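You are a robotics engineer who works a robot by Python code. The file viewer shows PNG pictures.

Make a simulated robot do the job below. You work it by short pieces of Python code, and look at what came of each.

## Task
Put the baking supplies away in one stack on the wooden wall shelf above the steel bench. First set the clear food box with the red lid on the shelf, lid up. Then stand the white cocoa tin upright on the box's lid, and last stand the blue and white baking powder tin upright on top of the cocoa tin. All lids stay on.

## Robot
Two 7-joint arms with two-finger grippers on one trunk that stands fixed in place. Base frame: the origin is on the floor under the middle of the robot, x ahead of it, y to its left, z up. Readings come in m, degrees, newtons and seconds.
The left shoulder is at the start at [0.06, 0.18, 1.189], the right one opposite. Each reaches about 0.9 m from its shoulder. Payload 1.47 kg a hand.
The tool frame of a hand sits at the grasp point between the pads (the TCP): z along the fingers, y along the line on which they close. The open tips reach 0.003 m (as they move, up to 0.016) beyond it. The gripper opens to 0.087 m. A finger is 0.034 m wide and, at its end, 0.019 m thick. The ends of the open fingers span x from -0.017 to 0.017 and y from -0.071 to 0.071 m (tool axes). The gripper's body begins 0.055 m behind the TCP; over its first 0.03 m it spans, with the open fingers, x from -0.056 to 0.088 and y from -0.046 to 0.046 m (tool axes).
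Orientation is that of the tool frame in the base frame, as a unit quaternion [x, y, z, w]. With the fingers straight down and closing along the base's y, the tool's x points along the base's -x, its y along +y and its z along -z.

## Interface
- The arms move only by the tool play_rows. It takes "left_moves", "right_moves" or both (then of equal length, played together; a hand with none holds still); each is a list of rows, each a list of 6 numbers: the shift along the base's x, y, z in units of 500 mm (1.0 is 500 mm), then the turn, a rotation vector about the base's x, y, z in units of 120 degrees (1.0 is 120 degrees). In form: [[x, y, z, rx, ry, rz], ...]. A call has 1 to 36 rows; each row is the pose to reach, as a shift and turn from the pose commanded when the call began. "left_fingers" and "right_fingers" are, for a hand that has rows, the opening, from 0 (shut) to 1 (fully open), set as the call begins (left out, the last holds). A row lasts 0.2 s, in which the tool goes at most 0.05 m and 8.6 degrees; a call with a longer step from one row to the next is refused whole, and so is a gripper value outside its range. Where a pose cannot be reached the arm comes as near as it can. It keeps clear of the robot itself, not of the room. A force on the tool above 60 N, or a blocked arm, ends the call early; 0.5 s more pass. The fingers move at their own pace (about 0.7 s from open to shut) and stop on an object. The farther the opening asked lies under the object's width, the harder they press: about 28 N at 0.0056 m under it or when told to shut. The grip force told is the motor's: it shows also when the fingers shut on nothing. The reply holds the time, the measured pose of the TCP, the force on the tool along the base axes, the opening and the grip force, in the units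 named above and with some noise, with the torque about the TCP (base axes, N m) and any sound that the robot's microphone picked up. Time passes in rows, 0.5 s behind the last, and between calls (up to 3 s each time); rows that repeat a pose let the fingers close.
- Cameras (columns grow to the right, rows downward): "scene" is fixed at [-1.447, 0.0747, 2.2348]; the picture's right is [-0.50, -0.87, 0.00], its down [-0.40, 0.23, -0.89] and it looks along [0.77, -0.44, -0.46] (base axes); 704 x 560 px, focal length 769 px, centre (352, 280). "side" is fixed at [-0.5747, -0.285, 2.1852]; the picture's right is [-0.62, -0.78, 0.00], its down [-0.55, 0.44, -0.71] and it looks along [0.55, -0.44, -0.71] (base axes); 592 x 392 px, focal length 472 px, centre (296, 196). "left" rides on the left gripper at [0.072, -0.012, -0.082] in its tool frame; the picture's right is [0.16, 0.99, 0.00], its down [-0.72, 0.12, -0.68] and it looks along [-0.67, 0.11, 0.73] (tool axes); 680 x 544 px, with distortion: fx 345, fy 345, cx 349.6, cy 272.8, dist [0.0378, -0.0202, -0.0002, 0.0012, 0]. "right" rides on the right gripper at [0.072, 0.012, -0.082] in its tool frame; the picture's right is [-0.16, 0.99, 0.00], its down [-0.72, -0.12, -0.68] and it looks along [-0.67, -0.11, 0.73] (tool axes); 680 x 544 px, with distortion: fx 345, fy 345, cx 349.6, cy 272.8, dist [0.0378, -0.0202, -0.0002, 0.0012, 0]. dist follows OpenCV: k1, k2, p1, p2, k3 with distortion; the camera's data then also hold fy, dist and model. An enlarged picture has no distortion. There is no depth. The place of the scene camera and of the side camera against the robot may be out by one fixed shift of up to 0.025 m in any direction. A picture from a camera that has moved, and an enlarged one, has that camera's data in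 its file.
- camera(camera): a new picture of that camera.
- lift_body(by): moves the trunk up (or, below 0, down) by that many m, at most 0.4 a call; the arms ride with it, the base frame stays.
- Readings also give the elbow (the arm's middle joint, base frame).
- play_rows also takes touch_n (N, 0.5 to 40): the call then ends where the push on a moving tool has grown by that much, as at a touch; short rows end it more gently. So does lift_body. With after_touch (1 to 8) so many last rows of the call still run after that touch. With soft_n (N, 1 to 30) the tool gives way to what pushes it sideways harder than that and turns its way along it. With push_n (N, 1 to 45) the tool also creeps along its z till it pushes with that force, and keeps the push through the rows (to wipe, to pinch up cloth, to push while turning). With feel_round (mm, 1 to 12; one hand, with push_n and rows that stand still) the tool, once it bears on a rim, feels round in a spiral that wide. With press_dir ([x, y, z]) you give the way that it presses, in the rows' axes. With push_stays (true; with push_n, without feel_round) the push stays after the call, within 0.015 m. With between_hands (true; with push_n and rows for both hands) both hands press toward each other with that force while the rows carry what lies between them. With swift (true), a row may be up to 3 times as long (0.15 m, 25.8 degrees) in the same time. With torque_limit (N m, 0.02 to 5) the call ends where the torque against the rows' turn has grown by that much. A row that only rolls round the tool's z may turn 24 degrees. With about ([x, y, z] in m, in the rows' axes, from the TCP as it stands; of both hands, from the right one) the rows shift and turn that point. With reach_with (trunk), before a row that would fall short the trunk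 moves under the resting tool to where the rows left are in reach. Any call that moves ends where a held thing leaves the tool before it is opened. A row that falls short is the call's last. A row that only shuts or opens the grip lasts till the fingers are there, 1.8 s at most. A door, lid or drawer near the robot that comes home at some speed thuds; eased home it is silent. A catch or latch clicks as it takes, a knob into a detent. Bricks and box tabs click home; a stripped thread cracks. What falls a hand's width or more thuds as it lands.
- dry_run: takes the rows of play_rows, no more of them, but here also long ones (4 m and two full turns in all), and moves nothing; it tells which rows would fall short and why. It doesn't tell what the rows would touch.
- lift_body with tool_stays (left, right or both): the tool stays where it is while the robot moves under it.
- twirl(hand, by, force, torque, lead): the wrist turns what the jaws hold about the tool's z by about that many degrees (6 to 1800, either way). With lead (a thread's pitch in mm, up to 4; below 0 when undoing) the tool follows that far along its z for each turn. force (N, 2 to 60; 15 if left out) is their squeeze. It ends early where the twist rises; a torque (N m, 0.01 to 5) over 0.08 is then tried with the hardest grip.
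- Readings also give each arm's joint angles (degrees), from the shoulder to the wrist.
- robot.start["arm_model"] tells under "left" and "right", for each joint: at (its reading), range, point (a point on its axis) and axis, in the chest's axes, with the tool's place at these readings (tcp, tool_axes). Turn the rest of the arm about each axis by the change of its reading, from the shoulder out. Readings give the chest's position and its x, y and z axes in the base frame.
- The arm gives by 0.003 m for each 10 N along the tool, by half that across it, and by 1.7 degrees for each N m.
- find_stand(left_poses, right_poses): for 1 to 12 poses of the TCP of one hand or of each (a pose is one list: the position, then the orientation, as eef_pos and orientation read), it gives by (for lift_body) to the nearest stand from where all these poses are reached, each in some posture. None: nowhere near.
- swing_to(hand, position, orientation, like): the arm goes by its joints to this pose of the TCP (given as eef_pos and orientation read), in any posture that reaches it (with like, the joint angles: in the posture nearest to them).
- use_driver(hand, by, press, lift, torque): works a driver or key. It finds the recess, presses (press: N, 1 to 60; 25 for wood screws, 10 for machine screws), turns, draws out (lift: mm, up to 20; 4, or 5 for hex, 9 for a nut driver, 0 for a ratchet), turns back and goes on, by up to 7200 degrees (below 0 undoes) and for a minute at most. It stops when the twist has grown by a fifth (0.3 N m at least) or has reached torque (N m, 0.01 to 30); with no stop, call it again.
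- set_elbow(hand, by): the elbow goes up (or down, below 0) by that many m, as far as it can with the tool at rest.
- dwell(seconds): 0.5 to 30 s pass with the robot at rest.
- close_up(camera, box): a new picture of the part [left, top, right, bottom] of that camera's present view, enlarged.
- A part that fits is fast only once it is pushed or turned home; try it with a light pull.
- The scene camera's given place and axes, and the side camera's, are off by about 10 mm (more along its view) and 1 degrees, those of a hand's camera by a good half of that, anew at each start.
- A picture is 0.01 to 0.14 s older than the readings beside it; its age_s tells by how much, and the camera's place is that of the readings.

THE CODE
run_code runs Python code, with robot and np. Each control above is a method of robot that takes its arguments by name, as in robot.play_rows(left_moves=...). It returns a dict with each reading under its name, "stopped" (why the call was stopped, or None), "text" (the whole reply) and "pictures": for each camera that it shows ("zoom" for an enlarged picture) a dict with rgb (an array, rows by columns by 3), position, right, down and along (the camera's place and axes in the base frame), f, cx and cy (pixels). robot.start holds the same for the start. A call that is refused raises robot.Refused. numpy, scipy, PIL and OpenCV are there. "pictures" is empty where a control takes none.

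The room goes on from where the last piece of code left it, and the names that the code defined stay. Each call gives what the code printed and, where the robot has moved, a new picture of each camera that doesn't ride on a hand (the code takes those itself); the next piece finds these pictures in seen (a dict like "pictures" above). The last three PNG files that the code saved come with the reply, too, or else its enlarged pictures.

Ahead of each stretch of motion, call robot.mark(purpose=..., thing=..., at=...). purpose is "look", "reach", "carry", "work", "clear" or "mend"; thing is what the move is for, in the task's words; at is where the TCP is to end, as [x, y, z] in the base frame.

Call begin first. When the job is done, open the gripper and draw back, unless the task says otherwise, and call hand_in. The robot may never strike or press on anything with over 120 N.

Request:
begin()

```text
The code runs in /workdir/runs/start0.
clock: 0.0
left_eef_pos: [0.3201, -0.0228, 1.5308]
left_orientation: [0.0, 1.0, 0.0, 0.0]
left_ft_force: [-0.2, -0.4, -0.8]
left_moment: [-0.02, -0.02, 0.02]
left_opening: 0.0868
left_grip_force: 0.2
left_joint angles: [-72.5, 15.9, -24.4, 66.1, -7.4, 114.3, 45.9]
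left_elbow: [0.1142, 0.1804, 1.5503]
right_eef_pos: [0.2391, -0.312, 1.5309]
right_orientation: [0.001, 1.0, 0.0, 0.0]
right_ft_force: [-0.4, -0.7, 1.1]
right_moment: [0.0, 0.0, -0.02]
right_opening: 0.087
right_grip_force: 0.2
right_joint angles: [77.3, -36.7, 30.8, 81.9, 5.4, 115.0, -46.4]
right_elbow: [0.0374, -0.103, 1.5445]
trunk travel left (down, up): [-0.188, 0.042]
chest position: [0.0305, 0.0001, 1.1882]
chest axes: [[1.0, 0.0, 0.0], [0.0, 1.0, 0.0], [0.0, 0.0, 1.0]]
at 0 s; pictures: scene, side
```

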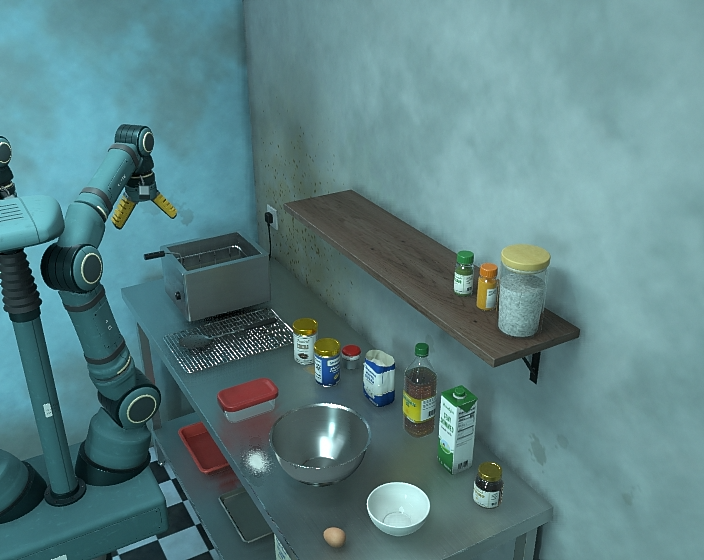

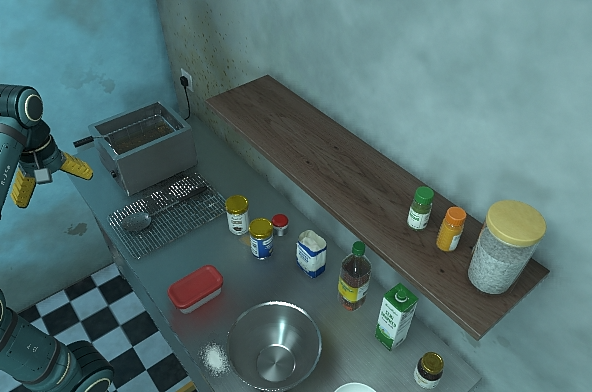

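```python
print(robot.start.keys())
import json
print(robot.start['arm_model'])
for k,v in robot.start['pictures'].items():
    print(k,{a:b for a,b in v.items() if a!='rgb'})
from PIL import Image
r=robot.close_up(camera='scene',box=[200,300,420,460]); Image.fromarray(r['pictures']['zoom']['rgb']).save('a.png'); zs1=r['pictures']['zoom']; print({a:b for a,b in zs1.items() if a!='rgb'}, zs1['rgb'].shape)
r=robot.close_up(camera='side',box=[150,180,340,330]); Image.fromarray(r['pictures']['zoom']['rgb']).save('b.png'); zd1=r['pictures']['zoom']; print({a:b for a,b in zd1.items() if a!='rgb'}, zd1['rgb'].shape)
print(r['text'])
```

```text
dict_keys(['stopped', 'text', 'clock', 'left_eef_pos', 'left_orientation', 'left_ft_force', 'left_moment', 'left_opening', 'left_grip_force', 'left_joint angles', 'left_elbow', 'right_eef_pos', 'right_orientation', 'right_ft_force', 'right_moment', 'right_opening', 'right_grip_force', 'right_joint angles', 'right_elbow', 'trunk travel left (down, up)', 'chest position', 'chest axes', 'pictures', 'arm_model'])
{'left': {'at': [-72.46, 15.89, -24.41, 66.06, -7.43, 114.28, 45.85], 'range': [[-129.0, 129.0], [-84.0, 118.0], [-147.0, 147.0], [2.0, 147.0], [-164.0, 164.0], [-115.0, 115.0], [-172.0, 172.0]], 'point': [[0.03, 0.1229, -0.1556], [0.03, 0.1797, 0.0], [0.039, 0.1889, 0.1084], [0.0847, 0.1822, 0.3618], [0.1458, 0.1263, 0.44], [0.2909, -0.0231, 0.534], [0.2909, -0.0231, 0.464]], 'axis': [[0.0, 0.3429, 0.9394], [0.9535, 0.2831, -0.1034], [-0.0825, -0.0846, -0.993], [0.7485, 0.6527, -0.1178], [-0.6349, 0.6538, -0.4116], [0.7174, 0.6967, 0.0], [-0.0003, 0.0003, 1.0]], 'slides': [False, False, False, False, False, False, False], 'tcp': [0.2909, -0.0231, 0.3416], 'tool_axes': [[-1.0, -0.0002, -0.0003], [-0.0002, 1.0, -0.0003], [0.0003, -0.0003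, -1.0]]}, 'right': {'at': [77.34, -36.75, 30.83, 81.85, 5.45, 115.01, -46.36], 'range': [[-129.0, 129.0], [-84.0, 118.0], [-147.0, 147.0], [2.0, 147.0], [-164.0, 164.0], [-115.0, 115.0], [-172.0, 172.0]], 'point': [[0.03, -0.1229, -0.1556], [0.03, -0.1797, 0.0], [0.0157, -0.1498, 0.1041], [0.0067, -0.1064, 0.3578], [0.0656, -0.163, 0.4371], [0.2086, -0.3127, 0.5338], [0.2086, -0.3127, 0.4638]], 'axis': [[0.0, 0.3429, -0.9394], [0.9757, 0.2059, 0.0752], [-0.1311, 0.2736, 0.9529], [0.7478, 0.6584, -0.0861], [0.6257, -0.6554, 0.423], [0.7233, 0.6905, -0.0001], [0.0001, -0.0003, -1.0]], 'slides': [False, False, False, False, False, False, False], 'tcp': [0.2086, -0.3128, 0.3414], 'tool_axes': [[-1.0, -0.0006, -0.0001], [-0.0006, 1.0, -0.0003], [0.0001, -0.0003, -1.0]]}}
scene {'position': array([-1.447 ,  0.0747,  2.2348]), 'right': array([-0.4982, -0.8671,  0.    ]), 'down': array([-0.4016,  0.2307, -0.8863]), 'along': array([ 0.7685, -0.4415, -0.4631]), 'f': 769.3, 'cx': 352.0, 'cy': 280.0, 'age_s': 0.048}
right {'position': array([ 0.1657, -0.3008,  1.611 ]), 'right': array([ 1.566e-01,  9.876e-01, -1.000e-04]), 'down': array([ 0.7239, -0.1147,  0.6803]), 'along': array([ 0.6719, -0.1067, -0.7329]), 'f': 345.0, 'cx': 349.6, 'cy': 272.8, 'fy': 345.0, 'dist': array([ 0.0378, -0.0202, -0.0002,  0.0012,  0.    ]), 'model': 'radial', 'age_s': 0.027}
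left {'position': array([ 0.2496, -0.034 ,  1.6104]), 'right': array([-0.1578,  0.9875, -0.001 ]), 'down': array([0.7239, 0.1164, 0.68  ]), 'along': array([ 0.6716,  0.1066, -0.7332]), 'f': 345.0, 'cx': 349.6, 'cy': 272.8, 'fy': 345.0, 'dist': array([ 0.0378, -0.0202, -0.0002,  0.0012,  0.    ]), 'model': 'radial', 'age_s': 0.038}
side {'position': array([-0.5747, -0.285 ,  2.1852]), 'right': array([-0.6226, -0.7825,  0.    ]), 'down': array([-0.5531,  0.4401, -0.7074]), 'along': array([ 0.5535, -0.4404, -0.7068]), 'f': 471.8, 'cx': 296.0, 'cy': 196.0, 'age_s': 0.017}
{'position': array([-1.447 ,  0.0747,  2.2348]), 'right': array([-0.4982, -0.8671,  0.    ]), 'down': array([-0.4016,  0.2307, -0.8863]), 'along': array([ 0.7685, -0.4415, -0.4631]), 'f': 2461.7, 'cx': 486.4, 'cy': -40.0, 'age_s': 0.048} (560, 704, 3)
{'position': array([-0.5747, -0.285 ,  2.1852]), 'right': array([-0.6226, -0.7825,  0.    ]), 'down': array([-0.5531,  0.4401, -0.7074]), 'along': array([ 0.5535, -0.4404, -0.7068]), 'f': 1232.9, 'cx': 429.3, 'cy': 41.8, 'age_s': 0.017} (392, 592, 3)
2.61 times; it has an f, cx and cy of its own
at 0 s; pictures: a.png, b.png
```

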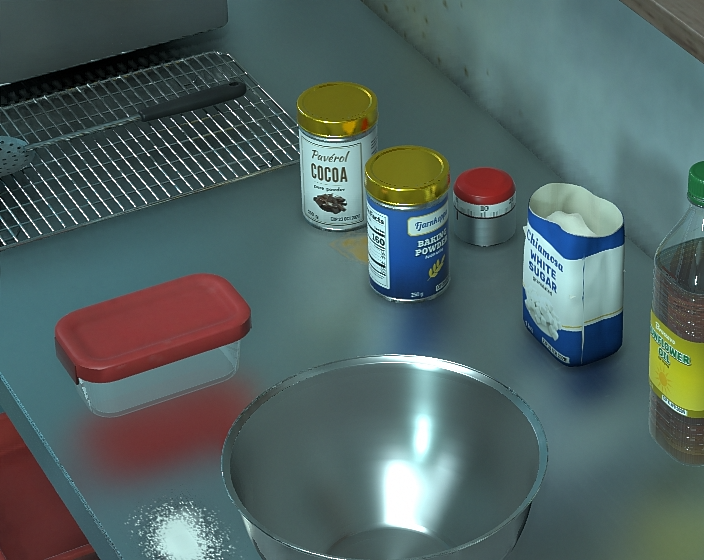

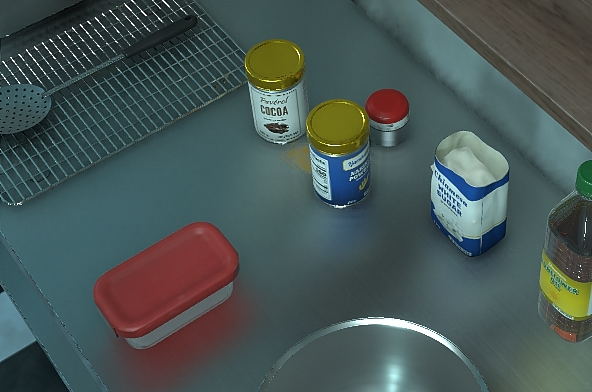

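```python
import cv2
P=robot.start['pictures']
Image.fromarray(P['right']['rgb']).save('a.png'); Image.fromarray(P['left']['rgb']).save('b.png')
def ray(c,u,v):
    if 'dist' in c:
        K=np.array([[c['f'],0,c['cx']],[0,c.get('fy',c['f']),c['cy']],[0,0,1.]])
        x,y=cv2.undistortPoints(np.array([[[u,v]]],float),K,np.array(c['dist'],float))[0,0]
    else:
        x=(u-c['cx'])/c['f']; y=(v-c['cy'])/c['f']
    d=np.array(c['along'])+x*np.array(c['right'])+y*np.array(c['down'])
    return np.array(c['position'],float),d/np.linalg.norm(d)
def proj(c,p):
    d=np.atleast_2d(p)-c['position']
    X=np.stack([d@c['right'],d@c['down'],d@c['along']],1)
    if 'dist' in c:
        K=np.array([[c['f'],0,c['cx']],[0,c.get('fy',c['f']),c['cy']],[0,0,1.]])
        return cv2.projectPoints(X,np.zeros(3),np.zeros(3),K,np.array(c['dist'],float))[0][:,0]
    return np.stack([c['cx']+c['f']*X[:,0]/X[:,2],c['cy']+c['f']*X[:,1]/X[:,2]],1)
def tri(*obs):
    A=np.zeros((3,3));b=np.zeros(3);rs=[]
    for c,u,v in obs:
        o,d=ray(c,u,v);M=np.eye(3)-np.outer(d,d);A+=M;b+=M@o;rs.append((o,M))
    p=np.linalg.solve(A,b)
    return p.round(4),[round(float(np.linalg.norm(M@(p-o))),4) for o,M in rs]
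def onz(c,u,v,z):
    o,d=ray(c,u,v);return (o+d*(z-o[2])/d[2]).round(4)
S=P['scene'];D=P['side']
print('cocoa top',tri((zs1,337,101),(zd1,274,60)))
print('bp top',tri((zs1,407,166),(zd1,337,122)))
print('timer',tri((zs1,484,183),(zd1,387,104)))
print('box lid',tri((zs1,152,319),(zd1,166,276)))
print('shelf far front',tri((S,284,204),(D,206,100)))
print('shelf far back',tri((S,351,190),(D,268,74)))
print('shelf near front',tri((S,494,360),(D,478,336)))
print('shelf near back',tri((S,580,330),(D,549,270)))
print('green',tri((S,464,255),(D,424,192)))
print('orange',tri((S,488,267),(D,456,213)))
print('jar',tri((S,525,256),(D,516,220)))
print('oil',tri((S,422,347),(D,358,246)))
```

```text
cocoa top (array([ 0.5067, -0.8689,  0.9409]), [0.0023, 0.0023])
bp top (array([ 0.3518, -0.8674,  0.9481]), [0.002, 0.002])
timer (array([ 0.395 , -0.9798,  0.8686]), [0.0008, 0.0008])
box lid (array([ 0.3178, -0.5799,  0.8917]), [0.0035, 0.0035])
shelf far front (array([ 0.6358, -0.8724,  1.317 ]), [0.0002, 0.0002])
shelf far back (array([ 0.6432, -1.1251,  1.315 ]), [0.0027, 0.0027])
shelf near front (array([-0.4395, -0.841 ,  1.3533]), [0.0009, 0.0009])
shelf near back (array([-0.4392, -1.086 ,  1.3535]), [0.0025, 0.0025])
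green (array([-0.168 , -0.9665,  1.4528]), [0.0035, 0.0035])
orange (array([-0.2546, -0.9666,  1.4583]), [0.0025, 0.0025])
jar (array([-0.3687, -0.966 ,  1.5346]), [0.0034, 0.0034])
oil (array([-0.0013, -0.9754,  1.0997]), [0.0008, 0.0008])
at 0 s; pictures: a.png, b.png
```

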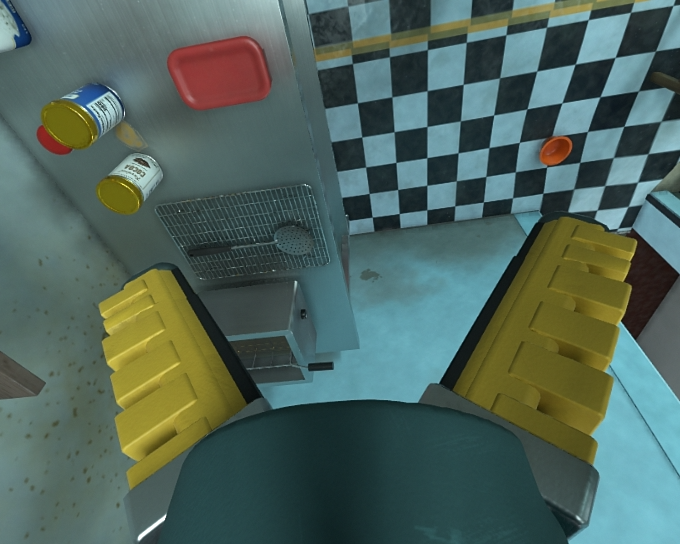

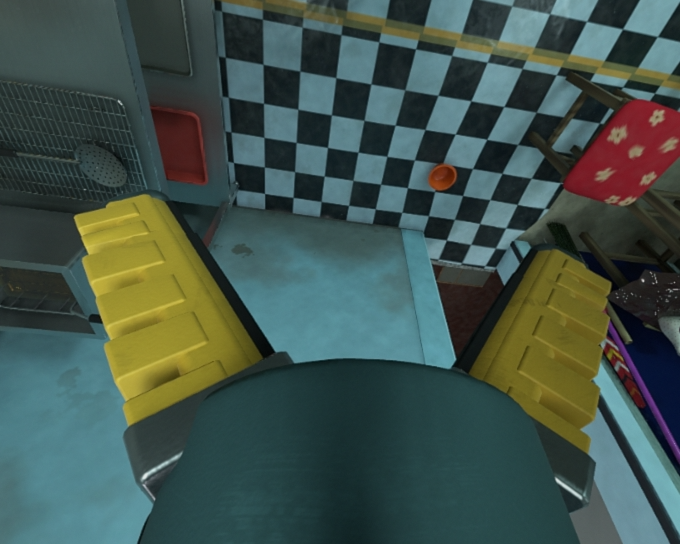

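```python
def zoom(cam,box,name):
    r=robot.close_up(camera=cam,box=box); z=r['pictures']['zoom']; Image.fromarray(z['rgb']).save(name); return z
zr1=zoom('right',[150,20,290,132],'a.png')
zr2=zoom('right',[20,70,200,230],'b.png')
zr3=zoom('right',[0,160,380,420],'c.png')
for z in (zr1,zr2,zr3): print({a:b for a,b in z.items() if a!='rgb'})
```

```text
{'position': array([ 0.1657, -0.3008,  1.611 ]), 'right': array([ 1.566e-01,  9.876e-01, -1.000e-04]), 'down': array([ 0.7239, -0.1147,  0.6803]), 'along': array([ 0.6719, -0.1067, -0.7329]), 'f': 1695.6, 'cx': 969.9, 'cy': 1226.5, 'age_s': 0.027}
{'position': array([ 0.1657, -0.3008,  1.611 ]), 'right': array([ 1.566e-01,  9.876e-01, -1.000e-04]), 'down': array([ 0.7239, -0.1147,  0.6803]), 'along': array([ 0.6719, -0.1067, -0.7329]), 'f': 1190.9, 'cx': 1156.9, 'cy': 690.6, 'age_s': 0.027}
{'position': array([ 0.1657, -0.3008,  1.611 ]), 'right': array([ 1.566e-01,  9.876e-01, -1.000e-04]), 'down': array([ 0.7239, -0.1147,  0.6803]), 'along': array([ 0.6719, -0.1067, -0.7329]), 'f': 624.6, 'cx': 624.9, 'cy': 241.8, 'age_s': 0.027}
at 0 s; pictures: a.png, b.png, c.png
```

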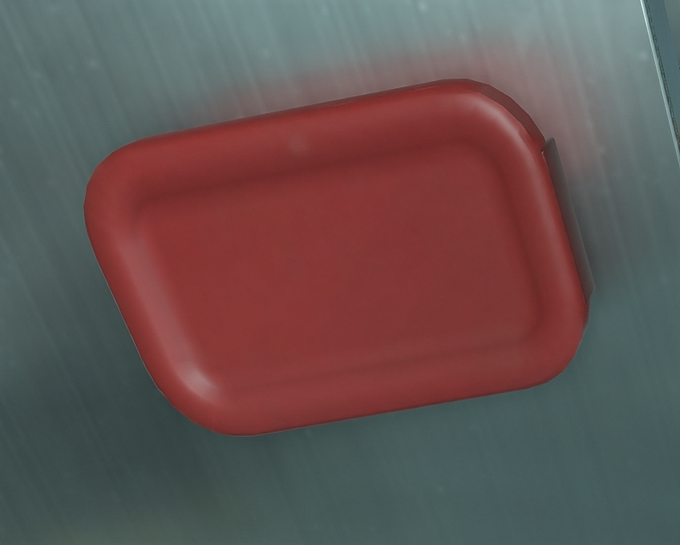

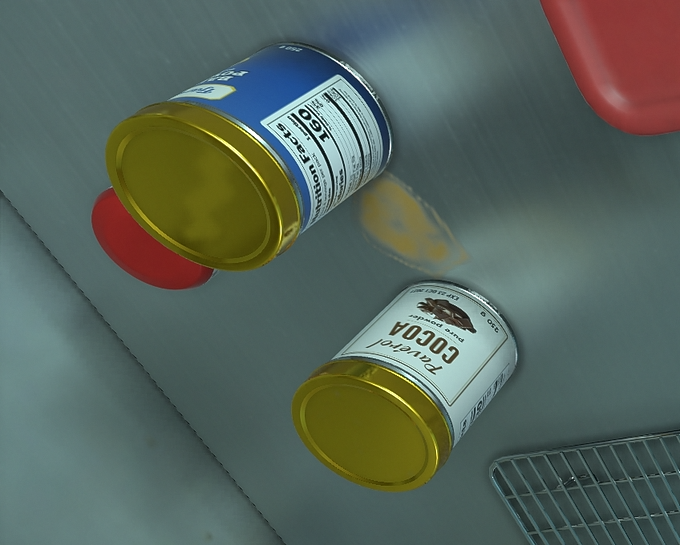

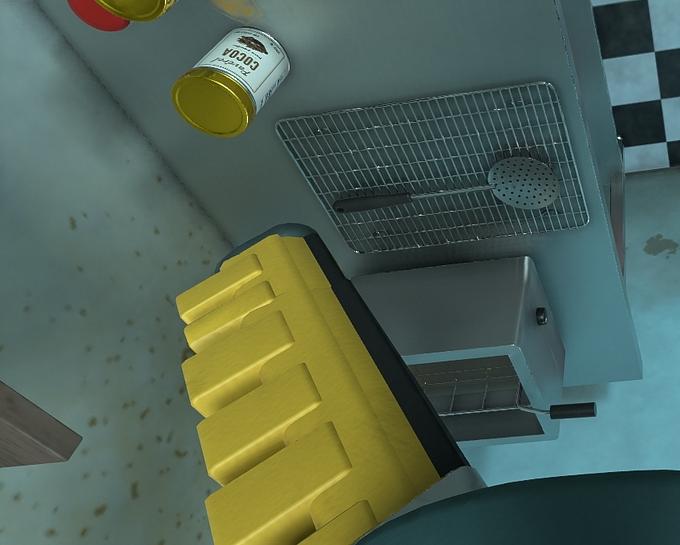

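```python
zs2=zoom('scene',[90,160,370,380],'a.png')
zd2=zoom('side',[0,60,290,252],'b.png')
zs3=zoom('scene',[430,230,600,390],'c.png')
print('cocoa top',tri((zs1,337,101),(zd1,274,60),(zr2,363,433)))
print('bp top',tri((zs1,407,166),(zd1,337,122),(zr2,194,194)))
print('box lid',tri((zs1,152,319),(zd1,166,276),(zr1,335,262)))
```

```text
cocoa top (array([ 0.4746, -0.8522,  0.9645]), [0.0036, 0.0093, 0.0076])
bp top (array([ 0.3253, -0.8512,  0.9692]), [0.004, 0.0092, 0.0084])
box lid (array([ 0.2957, -0.5682,  0.9111]), [0.0069, 0.0089, 0.0103])
at 0 s; pictures: a.png, b.png, c.png
```

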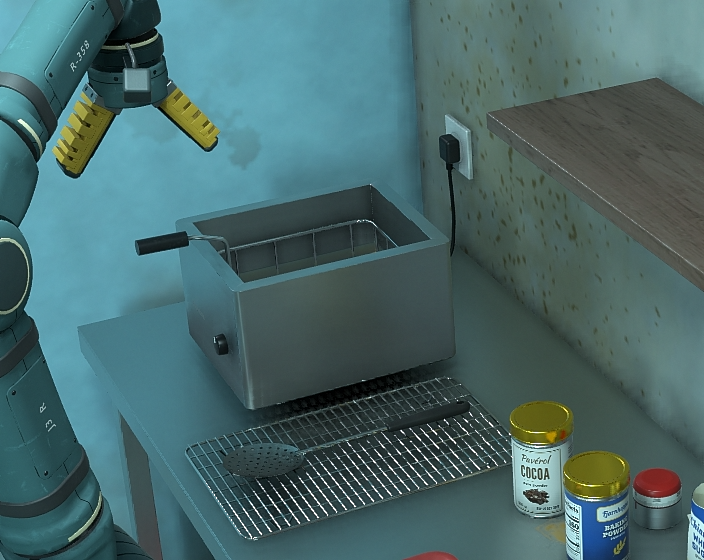

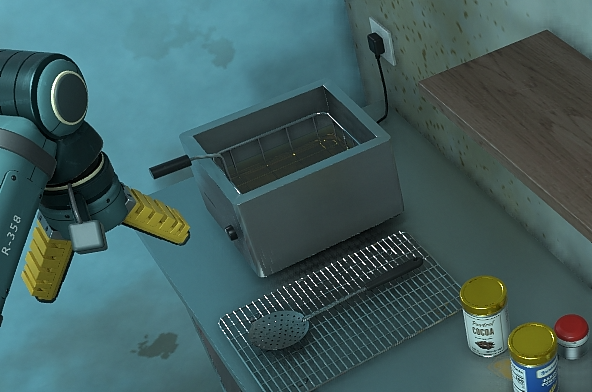

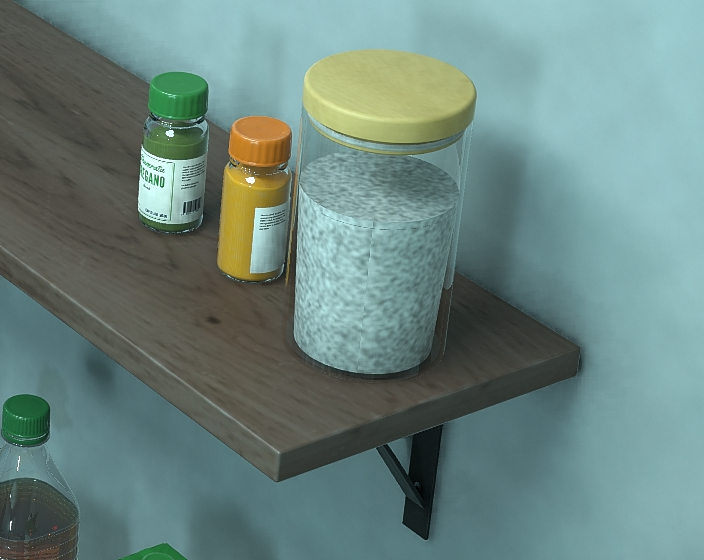

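```python
zd3=zoom('side',[390,175,592,350],'a.png')
zl1=zoom('left',[0,0,300,340],'b.png')
zr4=zoom('right',[200,160,400,400],'c.png')
```

```text
at 0 s; pictures: a.png, b.png, c.png
```

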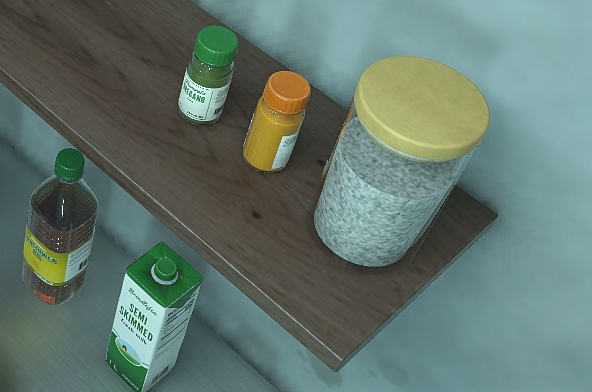

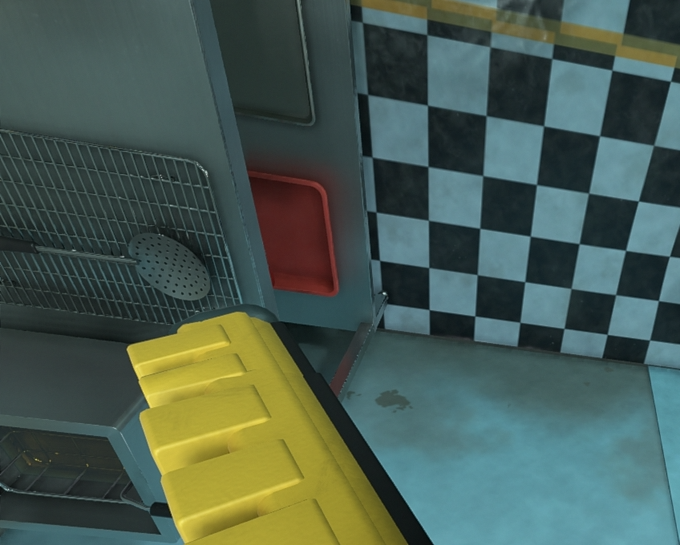

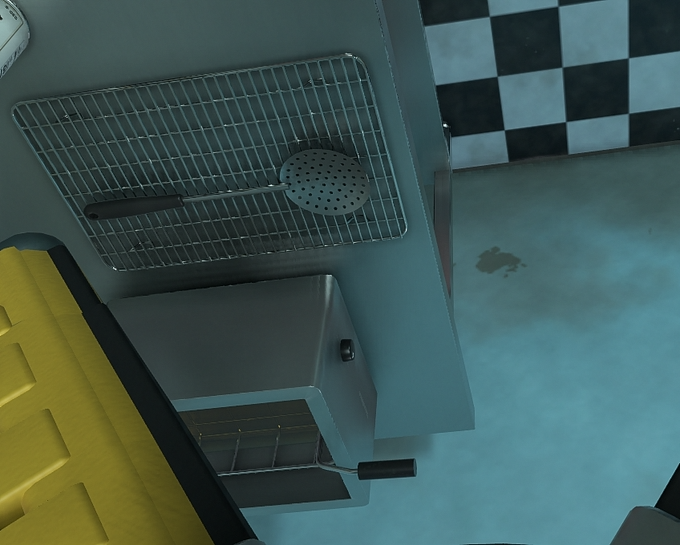

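```python
from scipy.optimize import least_squares
from scipy.spatial.transform import Rotation as R
for z in (zs1,zs2,zs3,S): z['cam']='scene'
for z in (zd1,zd2,zd3,D): z['cam']='side'
Rr0=R.from_quat(robot.start['right_orientation']); Rl0=R.from_quat(robot.start['left_orientation'])
for z in (zr1,zr2,zr3,zr4,P['right']): z['cam']='right'
for z in (zl1,P['left']): z['cam']='left'
OBS={
'cocoa':[(zs1,337,101),(zd1,274,60),(zr2,363,433)],
'bp':[(zs1,407,166),(zd1,337,122),(zr2,194,194)],
'timer':[(zs1,484,183),(zd1,387,104)],
'fry':[(zs2,238,292),(zd2,235,205),(zr4,316,387),(zl1,115,429)],
'handle':[(zs2,137,247),(zd2,151,173),(zr4,416,467)],
'benchc':[(zs2,78,327),(zr4,474,429)],
'sff':[(zs2,487,114),(zd2,418,82),(zr3,67,461)],
'sfb':[(zs2,657,78),(zd2,546,30)],
'snf':[(zs3,279,454),(zd3,340,360)],
'snb':[(zs3,579,347),(zd3,498,214)],
'stain':[(zd2,157,347),(zr4,499,262),(zl1,392,400)],
'hole':[(zs2,461,407),(zd2,415,261),(zr4,95,211)],
'ladle':[(zs2,264,460),(zd2,278,330),(zr4,324,182),(zl1,168,266)],
'green':[(zs3,179,83),(zd3,217,40)],
'orange':[(zs3,261,128),(zd3,288,86)],
'jar':[(zs3,390,82),(zd3,422,100)],
'oil':[(zs3,26,405),(zd3,69,158)],
'tcp':[(zs2,143,162),(zd2,117,270)],
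'bowl':[(P['right'],556,150),(P['left'],443,177)],
}
CAMS=['scene','side','right','left']
def adj(c,cp):
    # cp: dict cam-> (dt in camera axes, rotvec in camera axes)
    dt,rv=cp[c['cam']]
    M=np.stack([c['right'],c['down'],c['along']],1)
    M2=M@R.from_rotvec(rv).as_matrix()
    o={k:v for k,v in c.items()}
    o['position']=c['position']+M@dt; o['right'],o['down'],o['along']=M2.T
    return o
KNOWN={'tcp':(np.array([0.2391,-0.312,1.529]),0.003)}
def BA(OBS,extra=None):
    names=list(OBS)
    x0=np.concatenate([np.zeros(27)]+[tri(*OBS[n])[0] if len(OBS[n])>1 else KNOWN[n][0] for n in names])
    def unpack(x):
        cp={c:(x[6*i:6*i+3],x[6*i+3:6*i+6]) for i,c in enumerate(CAMS)}
        return cp,x[24:27],{n:x[27+3*i:30+3*i] for i,n in enumerate(names)}
    def res(x):
        cp,sh,pts=unpack(x);r=[]
        for n in names:
            for c,u,v in OBS[n]:
                f0={'scene':769,'side':472,'right':345,'left':345}[c['cam']]
                s=0.5*c['f']/f0*(2 if n in('tcp','stain','bowl') else 1)
                r+=list((proj(adj(c,cp),pts[n])[0]-[u,v])/s)
        for c,cc in (('scene',S),('side',D)):
            M=np.stack([cc['right'],cc['down'],cc['along']],1)
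            r+=list((cp[c][0]-M.T@sh)/np.array([.007,.007,.012]))+list(cp[c][1]/np.radians(.7))
        for c in ('right','left'): r+=list(cp[c][0]/.004)+list(cp[c][1]/np.radians(.4))
        r+=list(sh/.012)
        for n,(p,s) in KNOWN.items():
            if n in pts: r+=list((pts[n]-p)/s)
        zs=[pts[n][2] for n in('sff','sfb','snf','snb')]; r+=list((np.array(zs)-np.mean(zs))/.001)
        if extra: r+=extra(pts,cp)
        return np.array(r)
    s=least_squares(res,x0,loss='soft_l1',f_scale=2)
    cov=np.linalg.inv(s.jac.T@s.jac); sd=np.sqrt(np.diag(cov))
    cp,sh,pts=unpack(s.x)
    print('cost',s.cost,len(s.fun),len(x0))
    for c in CAMS: print(c,cp[c][0].round(4),np.degrees(cp[c][1]).round(2))
    for i,n in enumerate(names): print(n,pts[n].round(4),sd[27+3*i:30+3*i].round(4),[ (proj(adj(c,cp),pts[n])[0]-[u,v]).round(1).tolist() for c,u,v in OBS[n]])
    return cp,pts
cp,pts=BA(OBS)
```

```text
cost 9.289988671150372 130 84
scene [-0.0176  0.0047 -0.0044] [ 0.25 -0.21  0.15]
side [-0.0144  0.0057  0.0029] [-0.34 -0.13 -0.04]
right [-0.0005  0.0005 -0.002 ] [-0.13  0.48  0.12]
left [-0.0008  0.0029 -0.0001] [-0.36 -0.01 -0.31]
cocoa [ 0.4595 -0.8189  0.9879] [0.0057 0.0067 0.007 ] [[0.1, -0.1], [-0.0, 0.0], [0.1, -0.0]]
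bp [ 0.3182 -0.8215  0.9871] [0.0049 0.0065 0.0069] [[-0.3, 0.7], [-0.2, 0.0], [-0.4, 0.3]]
timer [ 0.3566 -0.9279  0.9137] [0.0081 0.0085 0.0095] [[0.4, -0.1], [-0.4, 0.1]]
fry [ 0.8584 -0.5628  1.053 ] [0.0092 0.0057 0.007 ] [[-1.1, 0.2], [0.2, -0.5], [-0.5, -0.4], [-0.0, 0.0]]
handle [ 0.9877 -0.4694  1.0887] [0.0154 0.0057 0.0094] [[0.5, 0.6], [-0.7, 0.5], [-0.5, 0.6]]
benchc [ 1.2659 -0.4282  0.8486] [0.023  0.0071 0.014 ] [[0.4, 0.1], [0.4, 0.2]]
sff [ 0.5575 -0.8083  1.3654] [0.0061 0.0063 0.0045] [[0.3, -0.8], [-0.5, 0.1], [-0.1, -0.1]]
sfb [ 0.5568 -1.044   1.3657] [0.0075 0.0085 0.0046] [[-0.2, 0.2], [0.2, -0.1]]
snf [-0.4389 -0.812   1.3655] [0.0068 0.0064 0.0045] [[0.1, -0.6], [-0.0, 0.2]]
snb [-0.439  -1.0504  1.366 ] [0.0073 0.0085 0.0047] [[1.7, -0.1], [-1.1, 0.3]]
stain [ 1.3492 -0.3711  0.3614] [0.0353 0.0092 0.0356] [[0.0, -1.8], [0.1, -1.2], [0.4, -0.2]]
hole [ 0.6961 -0.8097  0.8846] [0.0081 0.0074 0.0084] [[-0.3, -0.6], [0.8, 0.8], [0.3, 0.3]]
ladle [ 0.6935 -0.5262  0.8884] [0.0076 0.0053 0.0082] [[0.3, -0.4], [0.7, -0.0], [0.9, -0.3], [-0.1, 0.1]]
green [-0.1803 -0.927   1.4709] [0.0061 0.0073 0.005 ] [[-0.5, 0.3], [0.3, -0.2]]
orange [-0.2597 -0.9319  1.4707] [0.0064 0.0073 0.0049] [[-0.2, 0.2], [0.1, -0.1]]
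jar [-0.3693 -0.9326  1.5475] [0.0069 0.0074 0.0046] [[-0.9, 0.8], [0.5, -0.4]]
oil [-0.0193 -0.9309  1.1323] [0.0057 0.0076 0.0069] [[-0.3, 0.1], [0.2, -0.1]]
tcp [ 0.2382 -0.3123  1.527 ] [0.0029 0.0026 0.0028] [[-0.1, -1.2], [-0.3, -0.0]]
bowl [0.9766 0.5314 0.0786] [0.0372 0.033  0.0699] [[0.0, -0.1], [-0.0, 0.1]]
at 0 s; pictures: none, as the robot has not moved
```

```python
zs4=zoom('scene',[200,362,300,442],'a.png'); zs4['cam']='scene'
zd4=zoom('side',[150,258,242,320],'b.png'); zd4['cam']='side'
zs5=zoom('scene',[275,310,375,395],'c.png'); zs5['cam']='scene'
A=lambda c: adj(c,cp)
print('box lid',tri((A(zs1),152,319),(A(zd1),166,276),(A(zr1),335,262)))
```

```text
box lid (array([ 0.291 , -0.5463,  0.9272]), [0.0008, 0.0005, 0.0007])
at 0 s; pictures: a.png, b.png, c.png
```

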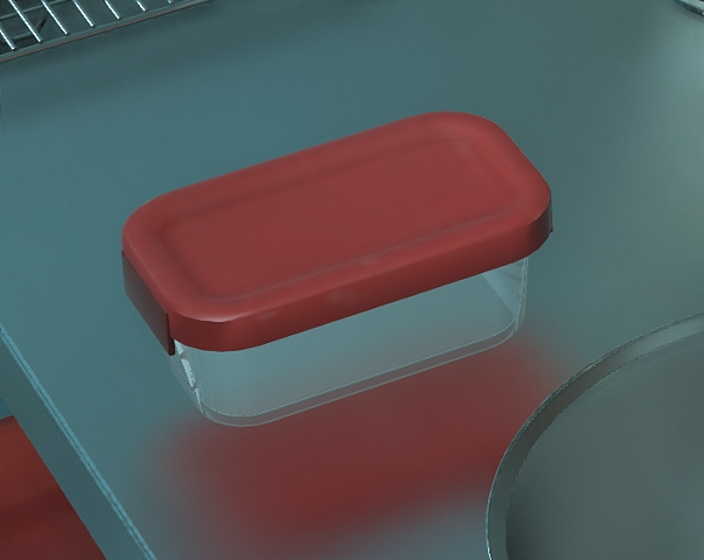

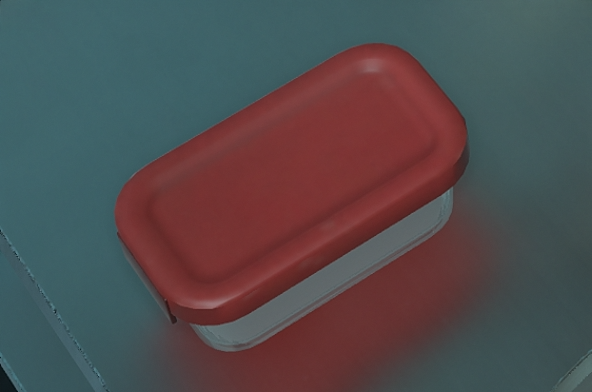

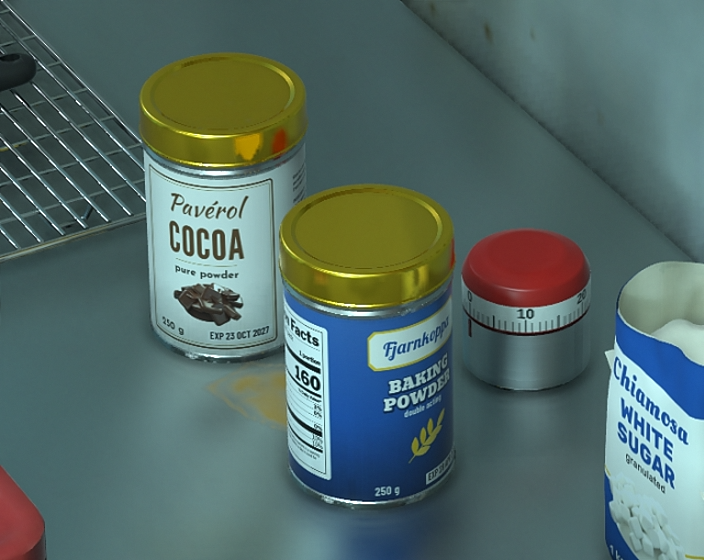

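```python
def rrect(cx,cy,yaw,L,W,r,z,n=8):
    # L along local y, W along local x
    ps=[]
    for k,(sx,sy) in enumerate([(1,1),(-1,1),(-1,-1),(1,-1)]):
        for a in np.linspace(k*np.pi/2,(k+1)*np.pi/2,n):
            ps.append([sx*(W/2-r)+r*np.cos(a),sy*(L/2-r)+r*np.sin(a)])
    ps=np.array(ps)@np.array([[np.cos(yaw),np.sin(yaw)],[-np.sin(yaw),np.cos(yaw)]])+[cx,cy]
    return np.c_[ps,np.full(len(ps),z)]
def circ(cx,cy,r,z,n=48):
    a=np.linspace(0,2*np.pi,n,endpoint=False); return np.c_[cx+r*np.cos(a),cy+r*np.sin(a),np.full(n,z)]
def hull_res(c,P3,pix):
    q=proj(c,P3).astype(np.float64)
    from scipy.spatial import ConvexHull
    h=ConvexHull(q); return (np.array(pix,float)@h.equations[:,:2].T+h.equations[:,2]).max(1)
sil={ 's':(zs4,[(122,240),(135,211),(165,192),(300,151),(420,116),(450,111),(490,122),(520,152),(546,185),(551,215),(540,248),(440,284),(300,331),(230,351),(195,350)]),
'd':(zd4,[(115,215),(122,187),(140,170),(250,105),(345,52),(375,43),(410,56),(440,88),(464,122),(460,175),(400,216),(300,281),(235,318),(205,325)]),
'r':(zr1,[(84,205),(97,168),(135,141),(290,109),(440,80),(480,82),(520,106),(587,330),(572,365),(535,386),(390,411),(245,435),(200,428),(160,393),(120,305)])}
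def f(x):
    cx,cy,yaw,L,W,r,z,h=x
    P3=np.vstack([rrect(cx,cy,yaw,L-.004,W-.004,r-.002,z),rrect(cx,cy,yaw,L,W,r,z-.002),rrect(cx,cy,yaw,L,W,r,z-h)])
    return np.concatenate([hull_res(A(c),P3,p) for c,p in sil.values()])
s=least_squares(f,[.291,-.546,0,.16,.09,.02,.928,.015],x_scale=.01); print(s.x.round(4),np.degrees(s.x[2]),np.abs(s.fun).max()); box=s.x
# bottom
bs=[(zs4,[(205,418),(245,426),(300,413),(400,379),(490,347),(520,330)]),(zd4,[(205,345),(230,352),(260,341),(350,285),(440,229),(452,212)])]
def f(x):
    d,z=x
    P3=rrect(box[0],box[1],box[2],box[3]-2*d,box[4]-2*d,box[5]-d*.7,z)
    return np.concatenate([hull_res(A(c),P3,p) for c,p in bs])
s=least_squares(f,[.008,.865],x_scale=.01); print(s.x.round(4),np.abs(s.fun).max())
def fit_tin(x0,top,bot):
    def f(x):
        cx,cy,r,z,rb,zb=x
        return np.concatenate([hull_res(A(c),circ(cx,cy,r,z),p) for c,p in top]+[hull_res(A(c),circ(cx,cy,rb,zb),p) for c,p in bot])
    s=least_squares(f,x0,x_scale=.01); print(s.x.round(4),np.abs(s.fun).max()); return s.x
co=fit_tin([.4595,-.819,.034,.988,.032,.865],[(zs5,[(140,98),(220,52),(305,95),(222,139),(165,66),(280,64)]),(zr2,[(293,410),(310,450),(350,481),(395,491)])],[(zs5,[(153,325),(180,352),(225,362),(270,353)]),(zr2,[(430,280),(470,289),(505,320),(518,355)])])
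bp=fit_tin([.318,-.8215,.034,.988,.032,.865],[(zs5,[(280,233),(365,184),(454,232),(366,282),(305,198),(428,198)]),(zr2,[(106,155),(130,212),(180,254),(240,271)])],[(zs5,[(290,465),(320,496),(370,508),(420,498),(453,465)]),(zr2,[(290,42),(340,57),(380,100),(393,145)])])
```

```text
[ 2.956e-01 -5.486e-01 -4.000e-04  1.683e-01  9.690e-02  2.690e-02
  9.239e-01  1.570e-02] -0.024123282412806465 2.487075056671074
[0.0128 0.8586] 1.8781109075518998
[ 0.4625 -0.8201  0.04    0.9847  0.0386  0.857 ] 1.35375092439196
[ 0.3193 -0.8224  0.0407  0.9841  0.039   0.8573] 2.4176136144855604
at 0 s; pictures: none, as the robot has not moved
```

```python
zs6=zoom('scene',[100,160,190,232],'a.png'); zs6['cam']='scene'
zd6=zoom('side',[0,135,110,215],'b.png'); zd6['cam']='side'
zr6=zoom('right',[60,150,680,544],'c.png'); zr6['cam']='right'
```

```text
at 0 s; pictures: a.png, b.png, c.png
```

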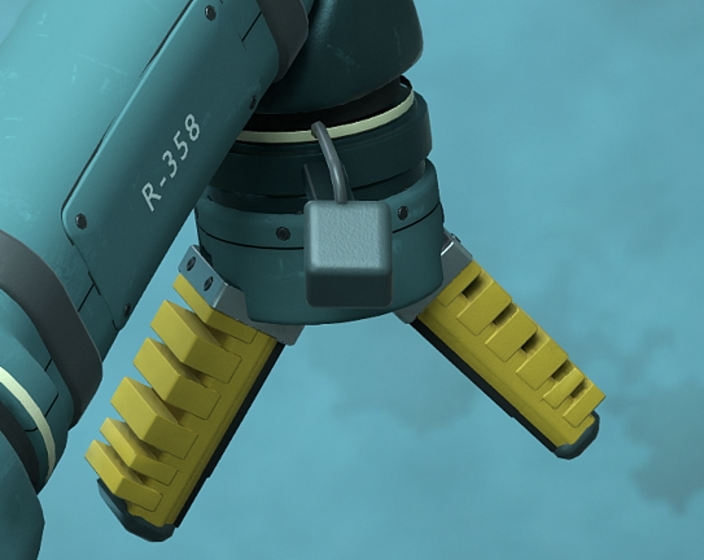

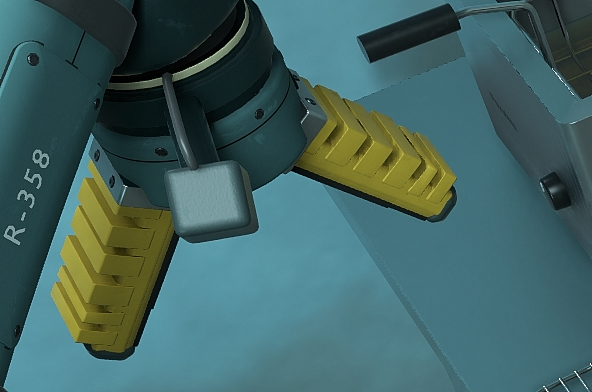

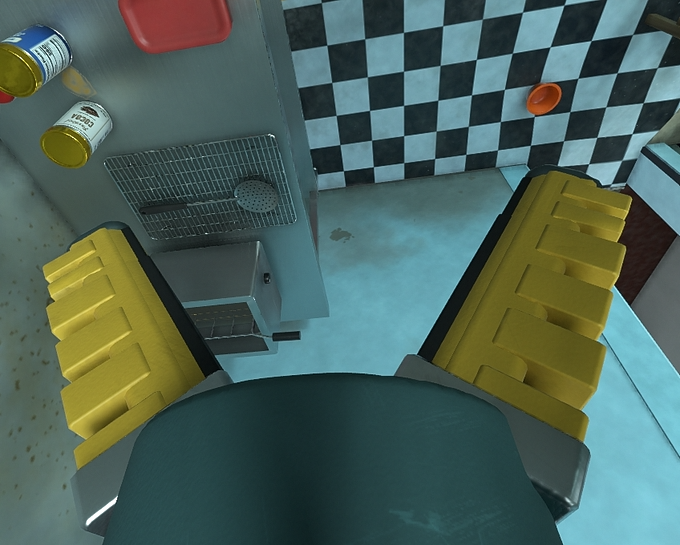

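```python
T0=np.array(robot.start['right_eef_pos'])
def tool(p): return Rr0.inv().apply(np.array(p)-T0).round(4)
for n,o in {'tip+':[(zs6,178,526),(zd6,136,346),(zr6,524,175)],'root+':[(zs6,284,345),(zr6,418,354)],'tip-':[(zs6,553,452),(zd6,428,220),(zr6,130,228)],'root-':[(zs6,412,322),(zd6,293,170),(zr6,220,369)],
  'outer+':[(zs6,85,456),(zd6,51,290)],'outer-':[(zs6,606,398),(zd6,456,177)],'cam':[(zs6,348,240),(zd6,210,200)],'camcorner':[(zs6,310,304),(zd6,180,241)],'camcorner2':[(zs6,390,304),(zd6,257,229)],'camcorner3':[(zs6,308,204),(zd6,166,174)]}.items():
    p,e=tri(*[(A(c),u,v) for c,u,v in o]); print(n,tool(p),e)
```

```text
tip+ [0.0076 0.0569 0.0014] [0.0011, 0.0015, 0.0015]
root+ [ 0.0094  0.0196 -0.0478] [0.0012, 0.0012]
tip- [ 0.0042 -0.058   0.0039] [0.0013, 0.0018, 0.0016]
root- [ 0.0018 -0.021  -0.0439] [0.0018, 0.001, 0.0017]
outer+ [-0.0339  0.073  -0.009 ] [0.0004, 0.0004]
outer- [ 0.0016 -0.0762 -0.0096] [0.0003, 0.0003]
cam [ 0.0751  0.0123 -0.1014] [0.001, 0.001]
camcorner [ 0.067   0.0252 -0.0827] [0.0009, 0.0009]
camcorner2 [ 0.0721  0.0028 -0.0794] [0.0005, 0.0005]
camcorner3 [ 0.0647  0.0202 -0.1105] [0.0005, 0.0005]
at 0 s; pictures: none, as the robot has not moved
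```

```python
AM=robot.start['arm_model']['right']
def fk(q,chest=np.array([0.0305,0,1.1882])):
    Rm=np.eye(3);t=np.zeros(3);ps=[]
    for i in range(7):
        p=np.array(AM['point'][i]);a=np.array(AM['axis'][i]);a=a/np.linalg.norm(a)
        ps.append(Rm@p+t+chest)
        Ri=R.from_rotvec(a*np.radians(q[i]-AM['at'][i])).as_matrix()
        t=t+Rm@(p-Ri@p);Rm=Rm@Ri
    return Rm@np.array(AM['tcp'])+t+chest,R.from_matrix(Rm@np.array(AM['tool_axes']).T),np.array(ps)
LO,HI=np.array(AM['range']).T
def ik(p,Ro,q0,chest=np.array([0.0305,0,1.1882]),w=2e-5):
    q0=np.clip(q0,LO+.01,HI-.01)
    def f(q):
        a,b,_=fk(q,chest);return np.r_[a-p,.2*(b*Ro.inv()).as_rotvec(),w*(q-q0)]
    s=least_squares(f,q0,bounds=(LO,HI));return s.x,np.linalg.norm(s.fun[:6])
def ori(pitch,yaw=0):
    p=np.radians(pitch)
    z=np.array([0,-np.cos(p),-np.sin(p)]);x=np.array([0,-np.sin(p),np.cos(p)])
    return R.from_euler('z',yaw,degrees=True)*R.from_matrix(np.stack([x,np.cross(z,x),z],1))
def rows_to(p0,R0,poses):
    return [list((np.array(p)-p0)/.5)+list(np.degrees((Ro*R0.inv()).as_rotvec())/120) for p,Ro in poses]
def lin(p0,R0,p1,R1,n):
    rv=(R1*R0.inv()).as_rotvec()
    return [(np.array(p0)+(np.array(p1)-p0)*s,R.from_rotvec(rv*s)*R0) for s in np.arange(1,n+1)/n]
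q=np.array(robot.start['right_joint angles'])
path=lin(T0,Rr0,[.2956,-.41,.94],ori(20),20)+lin(np.array([.2956,-.41,.94]),ori(20),[.2956,-.49,.89],ori(20),3)
for p,Ro in path:
    q,e=ik(p,Ro,q); ps=fk(q)[2]; print(p.round(3),q.round(0),round(e,4),ps[3].round(3),ps[5].round(3))
print(robot.dry_run(right_moves=rows_to(T0,Rr0,path))['text'])
for nm,p,Ro in [('box0',[.2956,-.49,.89],ori(0)),('box20',[.2956,-.49,.89],ori(20)),('box35',[.2956,-.49,.89],ori(35)),('boxshelf',[.12,-.86,1.40],ori(20)),('cocoa',[.4625,-.82,.93],ori(0,20)),('bp',[.319,-.82,.93],ori(0,0)),('co_s',[.12,-.91,1.50],ori(0)),('bp_s',[.12,-.91,1.64],ori(0)),('bp_s10',[.12,-.91,1.64],ori(10))]:
    print(nm,robot.find_stand(right_poses=[list(p)+list(Ro.as_quat())])['text'])
for u,v in [(0,327),(70,436),(152,555)]: print(onz(A(zs4),u,v,.857))
print('bowl',[tri((A(zs1),*a),(A(zd1),*b)) for a,b in [((575,210),(471,160))]])
```

```text
[ 0.242 -0.317  1.501] [ 76. -38.  32.  88.   2. 110. -50.] 0.0 [ 0.031 -0.098  1.544] [ 0.251 -0.307  1.693]
[ 0.245 -0.322  1.472] [ 75. -39.  33.  95.  -1. 104. -52.] 0.0 [ 0.026 -0.092  1.542] [ 0.262 -0.302  1.662]
[ 0.248 -0.327  1.442] [ 74. -40.  35. 101.  -5.  99. -54.] 0.0 [ 0.023 -0.087  1.54 ] [ 0.272 -0.297  1.631]
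[ 0.25  -0.332  1.413] [ 73. -40.  37. 107.  -8.  93. -56.] 0.0 [ 0.02  -0.084  1.539] [ 0.281 -0.291  1.598]
[ 0.253 -0.336  1.383] [ 73. -40.  39. 112. -11.  87. -57.] 0.0 [ 0.02  -0.083  1.539] [ 0.29  -0.285  1.565]
[ 0.256 -0.341  1.354] [ 73. -40.  41. 117. -14.  82. -57.] 0.0 [ 0.022 -0.082  1.539] [ 0.297 -0.279  1.531]
[ 0.259 -0.346  1.324] [ 74. -40.  44. 123. -17.  76. -56.] 0.0 [ 0.027 -0.083  1.54 ] [ 0.304 -0.272  1.496]
[ 0.262 -0.351  1.295] [ 75. -39.  48. 127. -21.  70. -55.] 0.0 [ 0.035 -0.086  1.541] [ 0.309 -0.266  1.461]
[ 0.265 -0.356  1.265] [ 78. -38.  53. 132. -25.  64. -53.] 0.0 [ 0.047 -0.088  1.542] [ 0.313 -0.26   1.424]
[ 0.267 -0.361  1.235] [ 82. -37.  58. 136. -29.  58. -50.] 0.0 [ 0.066 -0.09   1.543] [ 0.317 -0.254  1.388]
[ 0.27  -0.366  1.206] [ 89. -37.  66. 140. -34.  52. -47.] 0.0 [ 0.091 -0.088  1.541] [ 0.319 -0.249  1.351]
[ 0.273 -0.371  1.176] [ 97. -39.  74. 143. -38.  45. -43.] 0.0 [ 0.125 -0.079  1.534] [ 0.32  -0.244  1.313]
[ 0.276 -0.376  1.147] [107. -43.  83. 146. -42.  37. -39.] 0.0 [ 0.167 -0.061  1.517] [ 0.321 -0.239  1.275]
[ 0.279 -0.381  1.117] [115. -49.  90. 147. -47.  29. -34.] 0.0019 [ 0.213 -0.041  1.491] [ 0.322 -0.236  1.237]
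[ 0.281 -0.385  1.088] [123. -55.  98. 147. -54.  25. -25.] 0.0067 [ 0.257 -0.03   1.459] [ 0.327 -0.234  1.198]
[ 0.284 -0.39   1.058] [128. -64. 104. 147. -64.  19. -12.] 0.008 [ 0.295 -0.009  1.411] [ 0.326 -0.232  1.159]
[ 0.287 -0.395  1.029] [129. -84. 103. 147. -51.   4. -20.] 0.0057 [0.317 0.054 1.305] [ 0.319 -0.229  1.119]
[ 0.29  -0.4    0.999] [129. -84. 110. 147. -82.   9.  13.] 0.0209 [0.317 0.056 1.301] [ 0.314 -0.213  1.096]
[ 0.293 -0.405  0.97 ] [129. -84. 115. 147. -90.  14.  21.] 0.0438 [0.316 0.058 1.299] [ 0.309 -0.199  1.079]
[ 0.296 -0.41   0.94 ] [129. -84. 119. 147. -94.  17.  25.] 0.0686 [0.315 0.06  1.297] [ 0.304 -0.187  1.066]
[ 0.296 -0.437  0.923] [129. -84. 117. 147. -97.  15.  26.] 0.0985 [0.315 0.059 1.298] [ 0.306 -0.193  1.072]
[ 0.296 -0.463  0.907] [ 129.  -84.  116.  147. -101.   13.   28.] 0.1287 [0.316 0.058 1.298] [ 0.308 -0.197  1.077]
[ 0.296 -0.49   0.89 ] [ 129.  -84.  115.  147. -104.   12.   30.] 0.1592 [0.316 0.058 1.299] [ 0.31  -0.2    1.081]
right hand would fall short: row 14, 15, 16, 17, 18, 19, 20, 21, 22, 23 (row 14: joint 4 at its end (1 is at the shoulder); short by 0.008 m and 1.0 degrees; another posture of the arm reaches the last pose; with reach_with the robot looks for a place from which the rows are in reach)
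box0 by: 0.0
box20 by: 0.0
box35 by: 0.0
boxshelf by: 0.0
cocoa by: -0.1
bp by: -0.1
co_s by: 0.0
bp_s by: None
bp_s10 by: None
[ 0.3784 -0.4255  0.857 ]
[ 0.2939 -0.4251  0.857 ]
[ 0.206  -0.4266  0.857 ]
bowl [(array([ 0.1537, -0.9073,  1.0032]), [0.0, 0.0])]
at 0 s; pictures: scene, side
```

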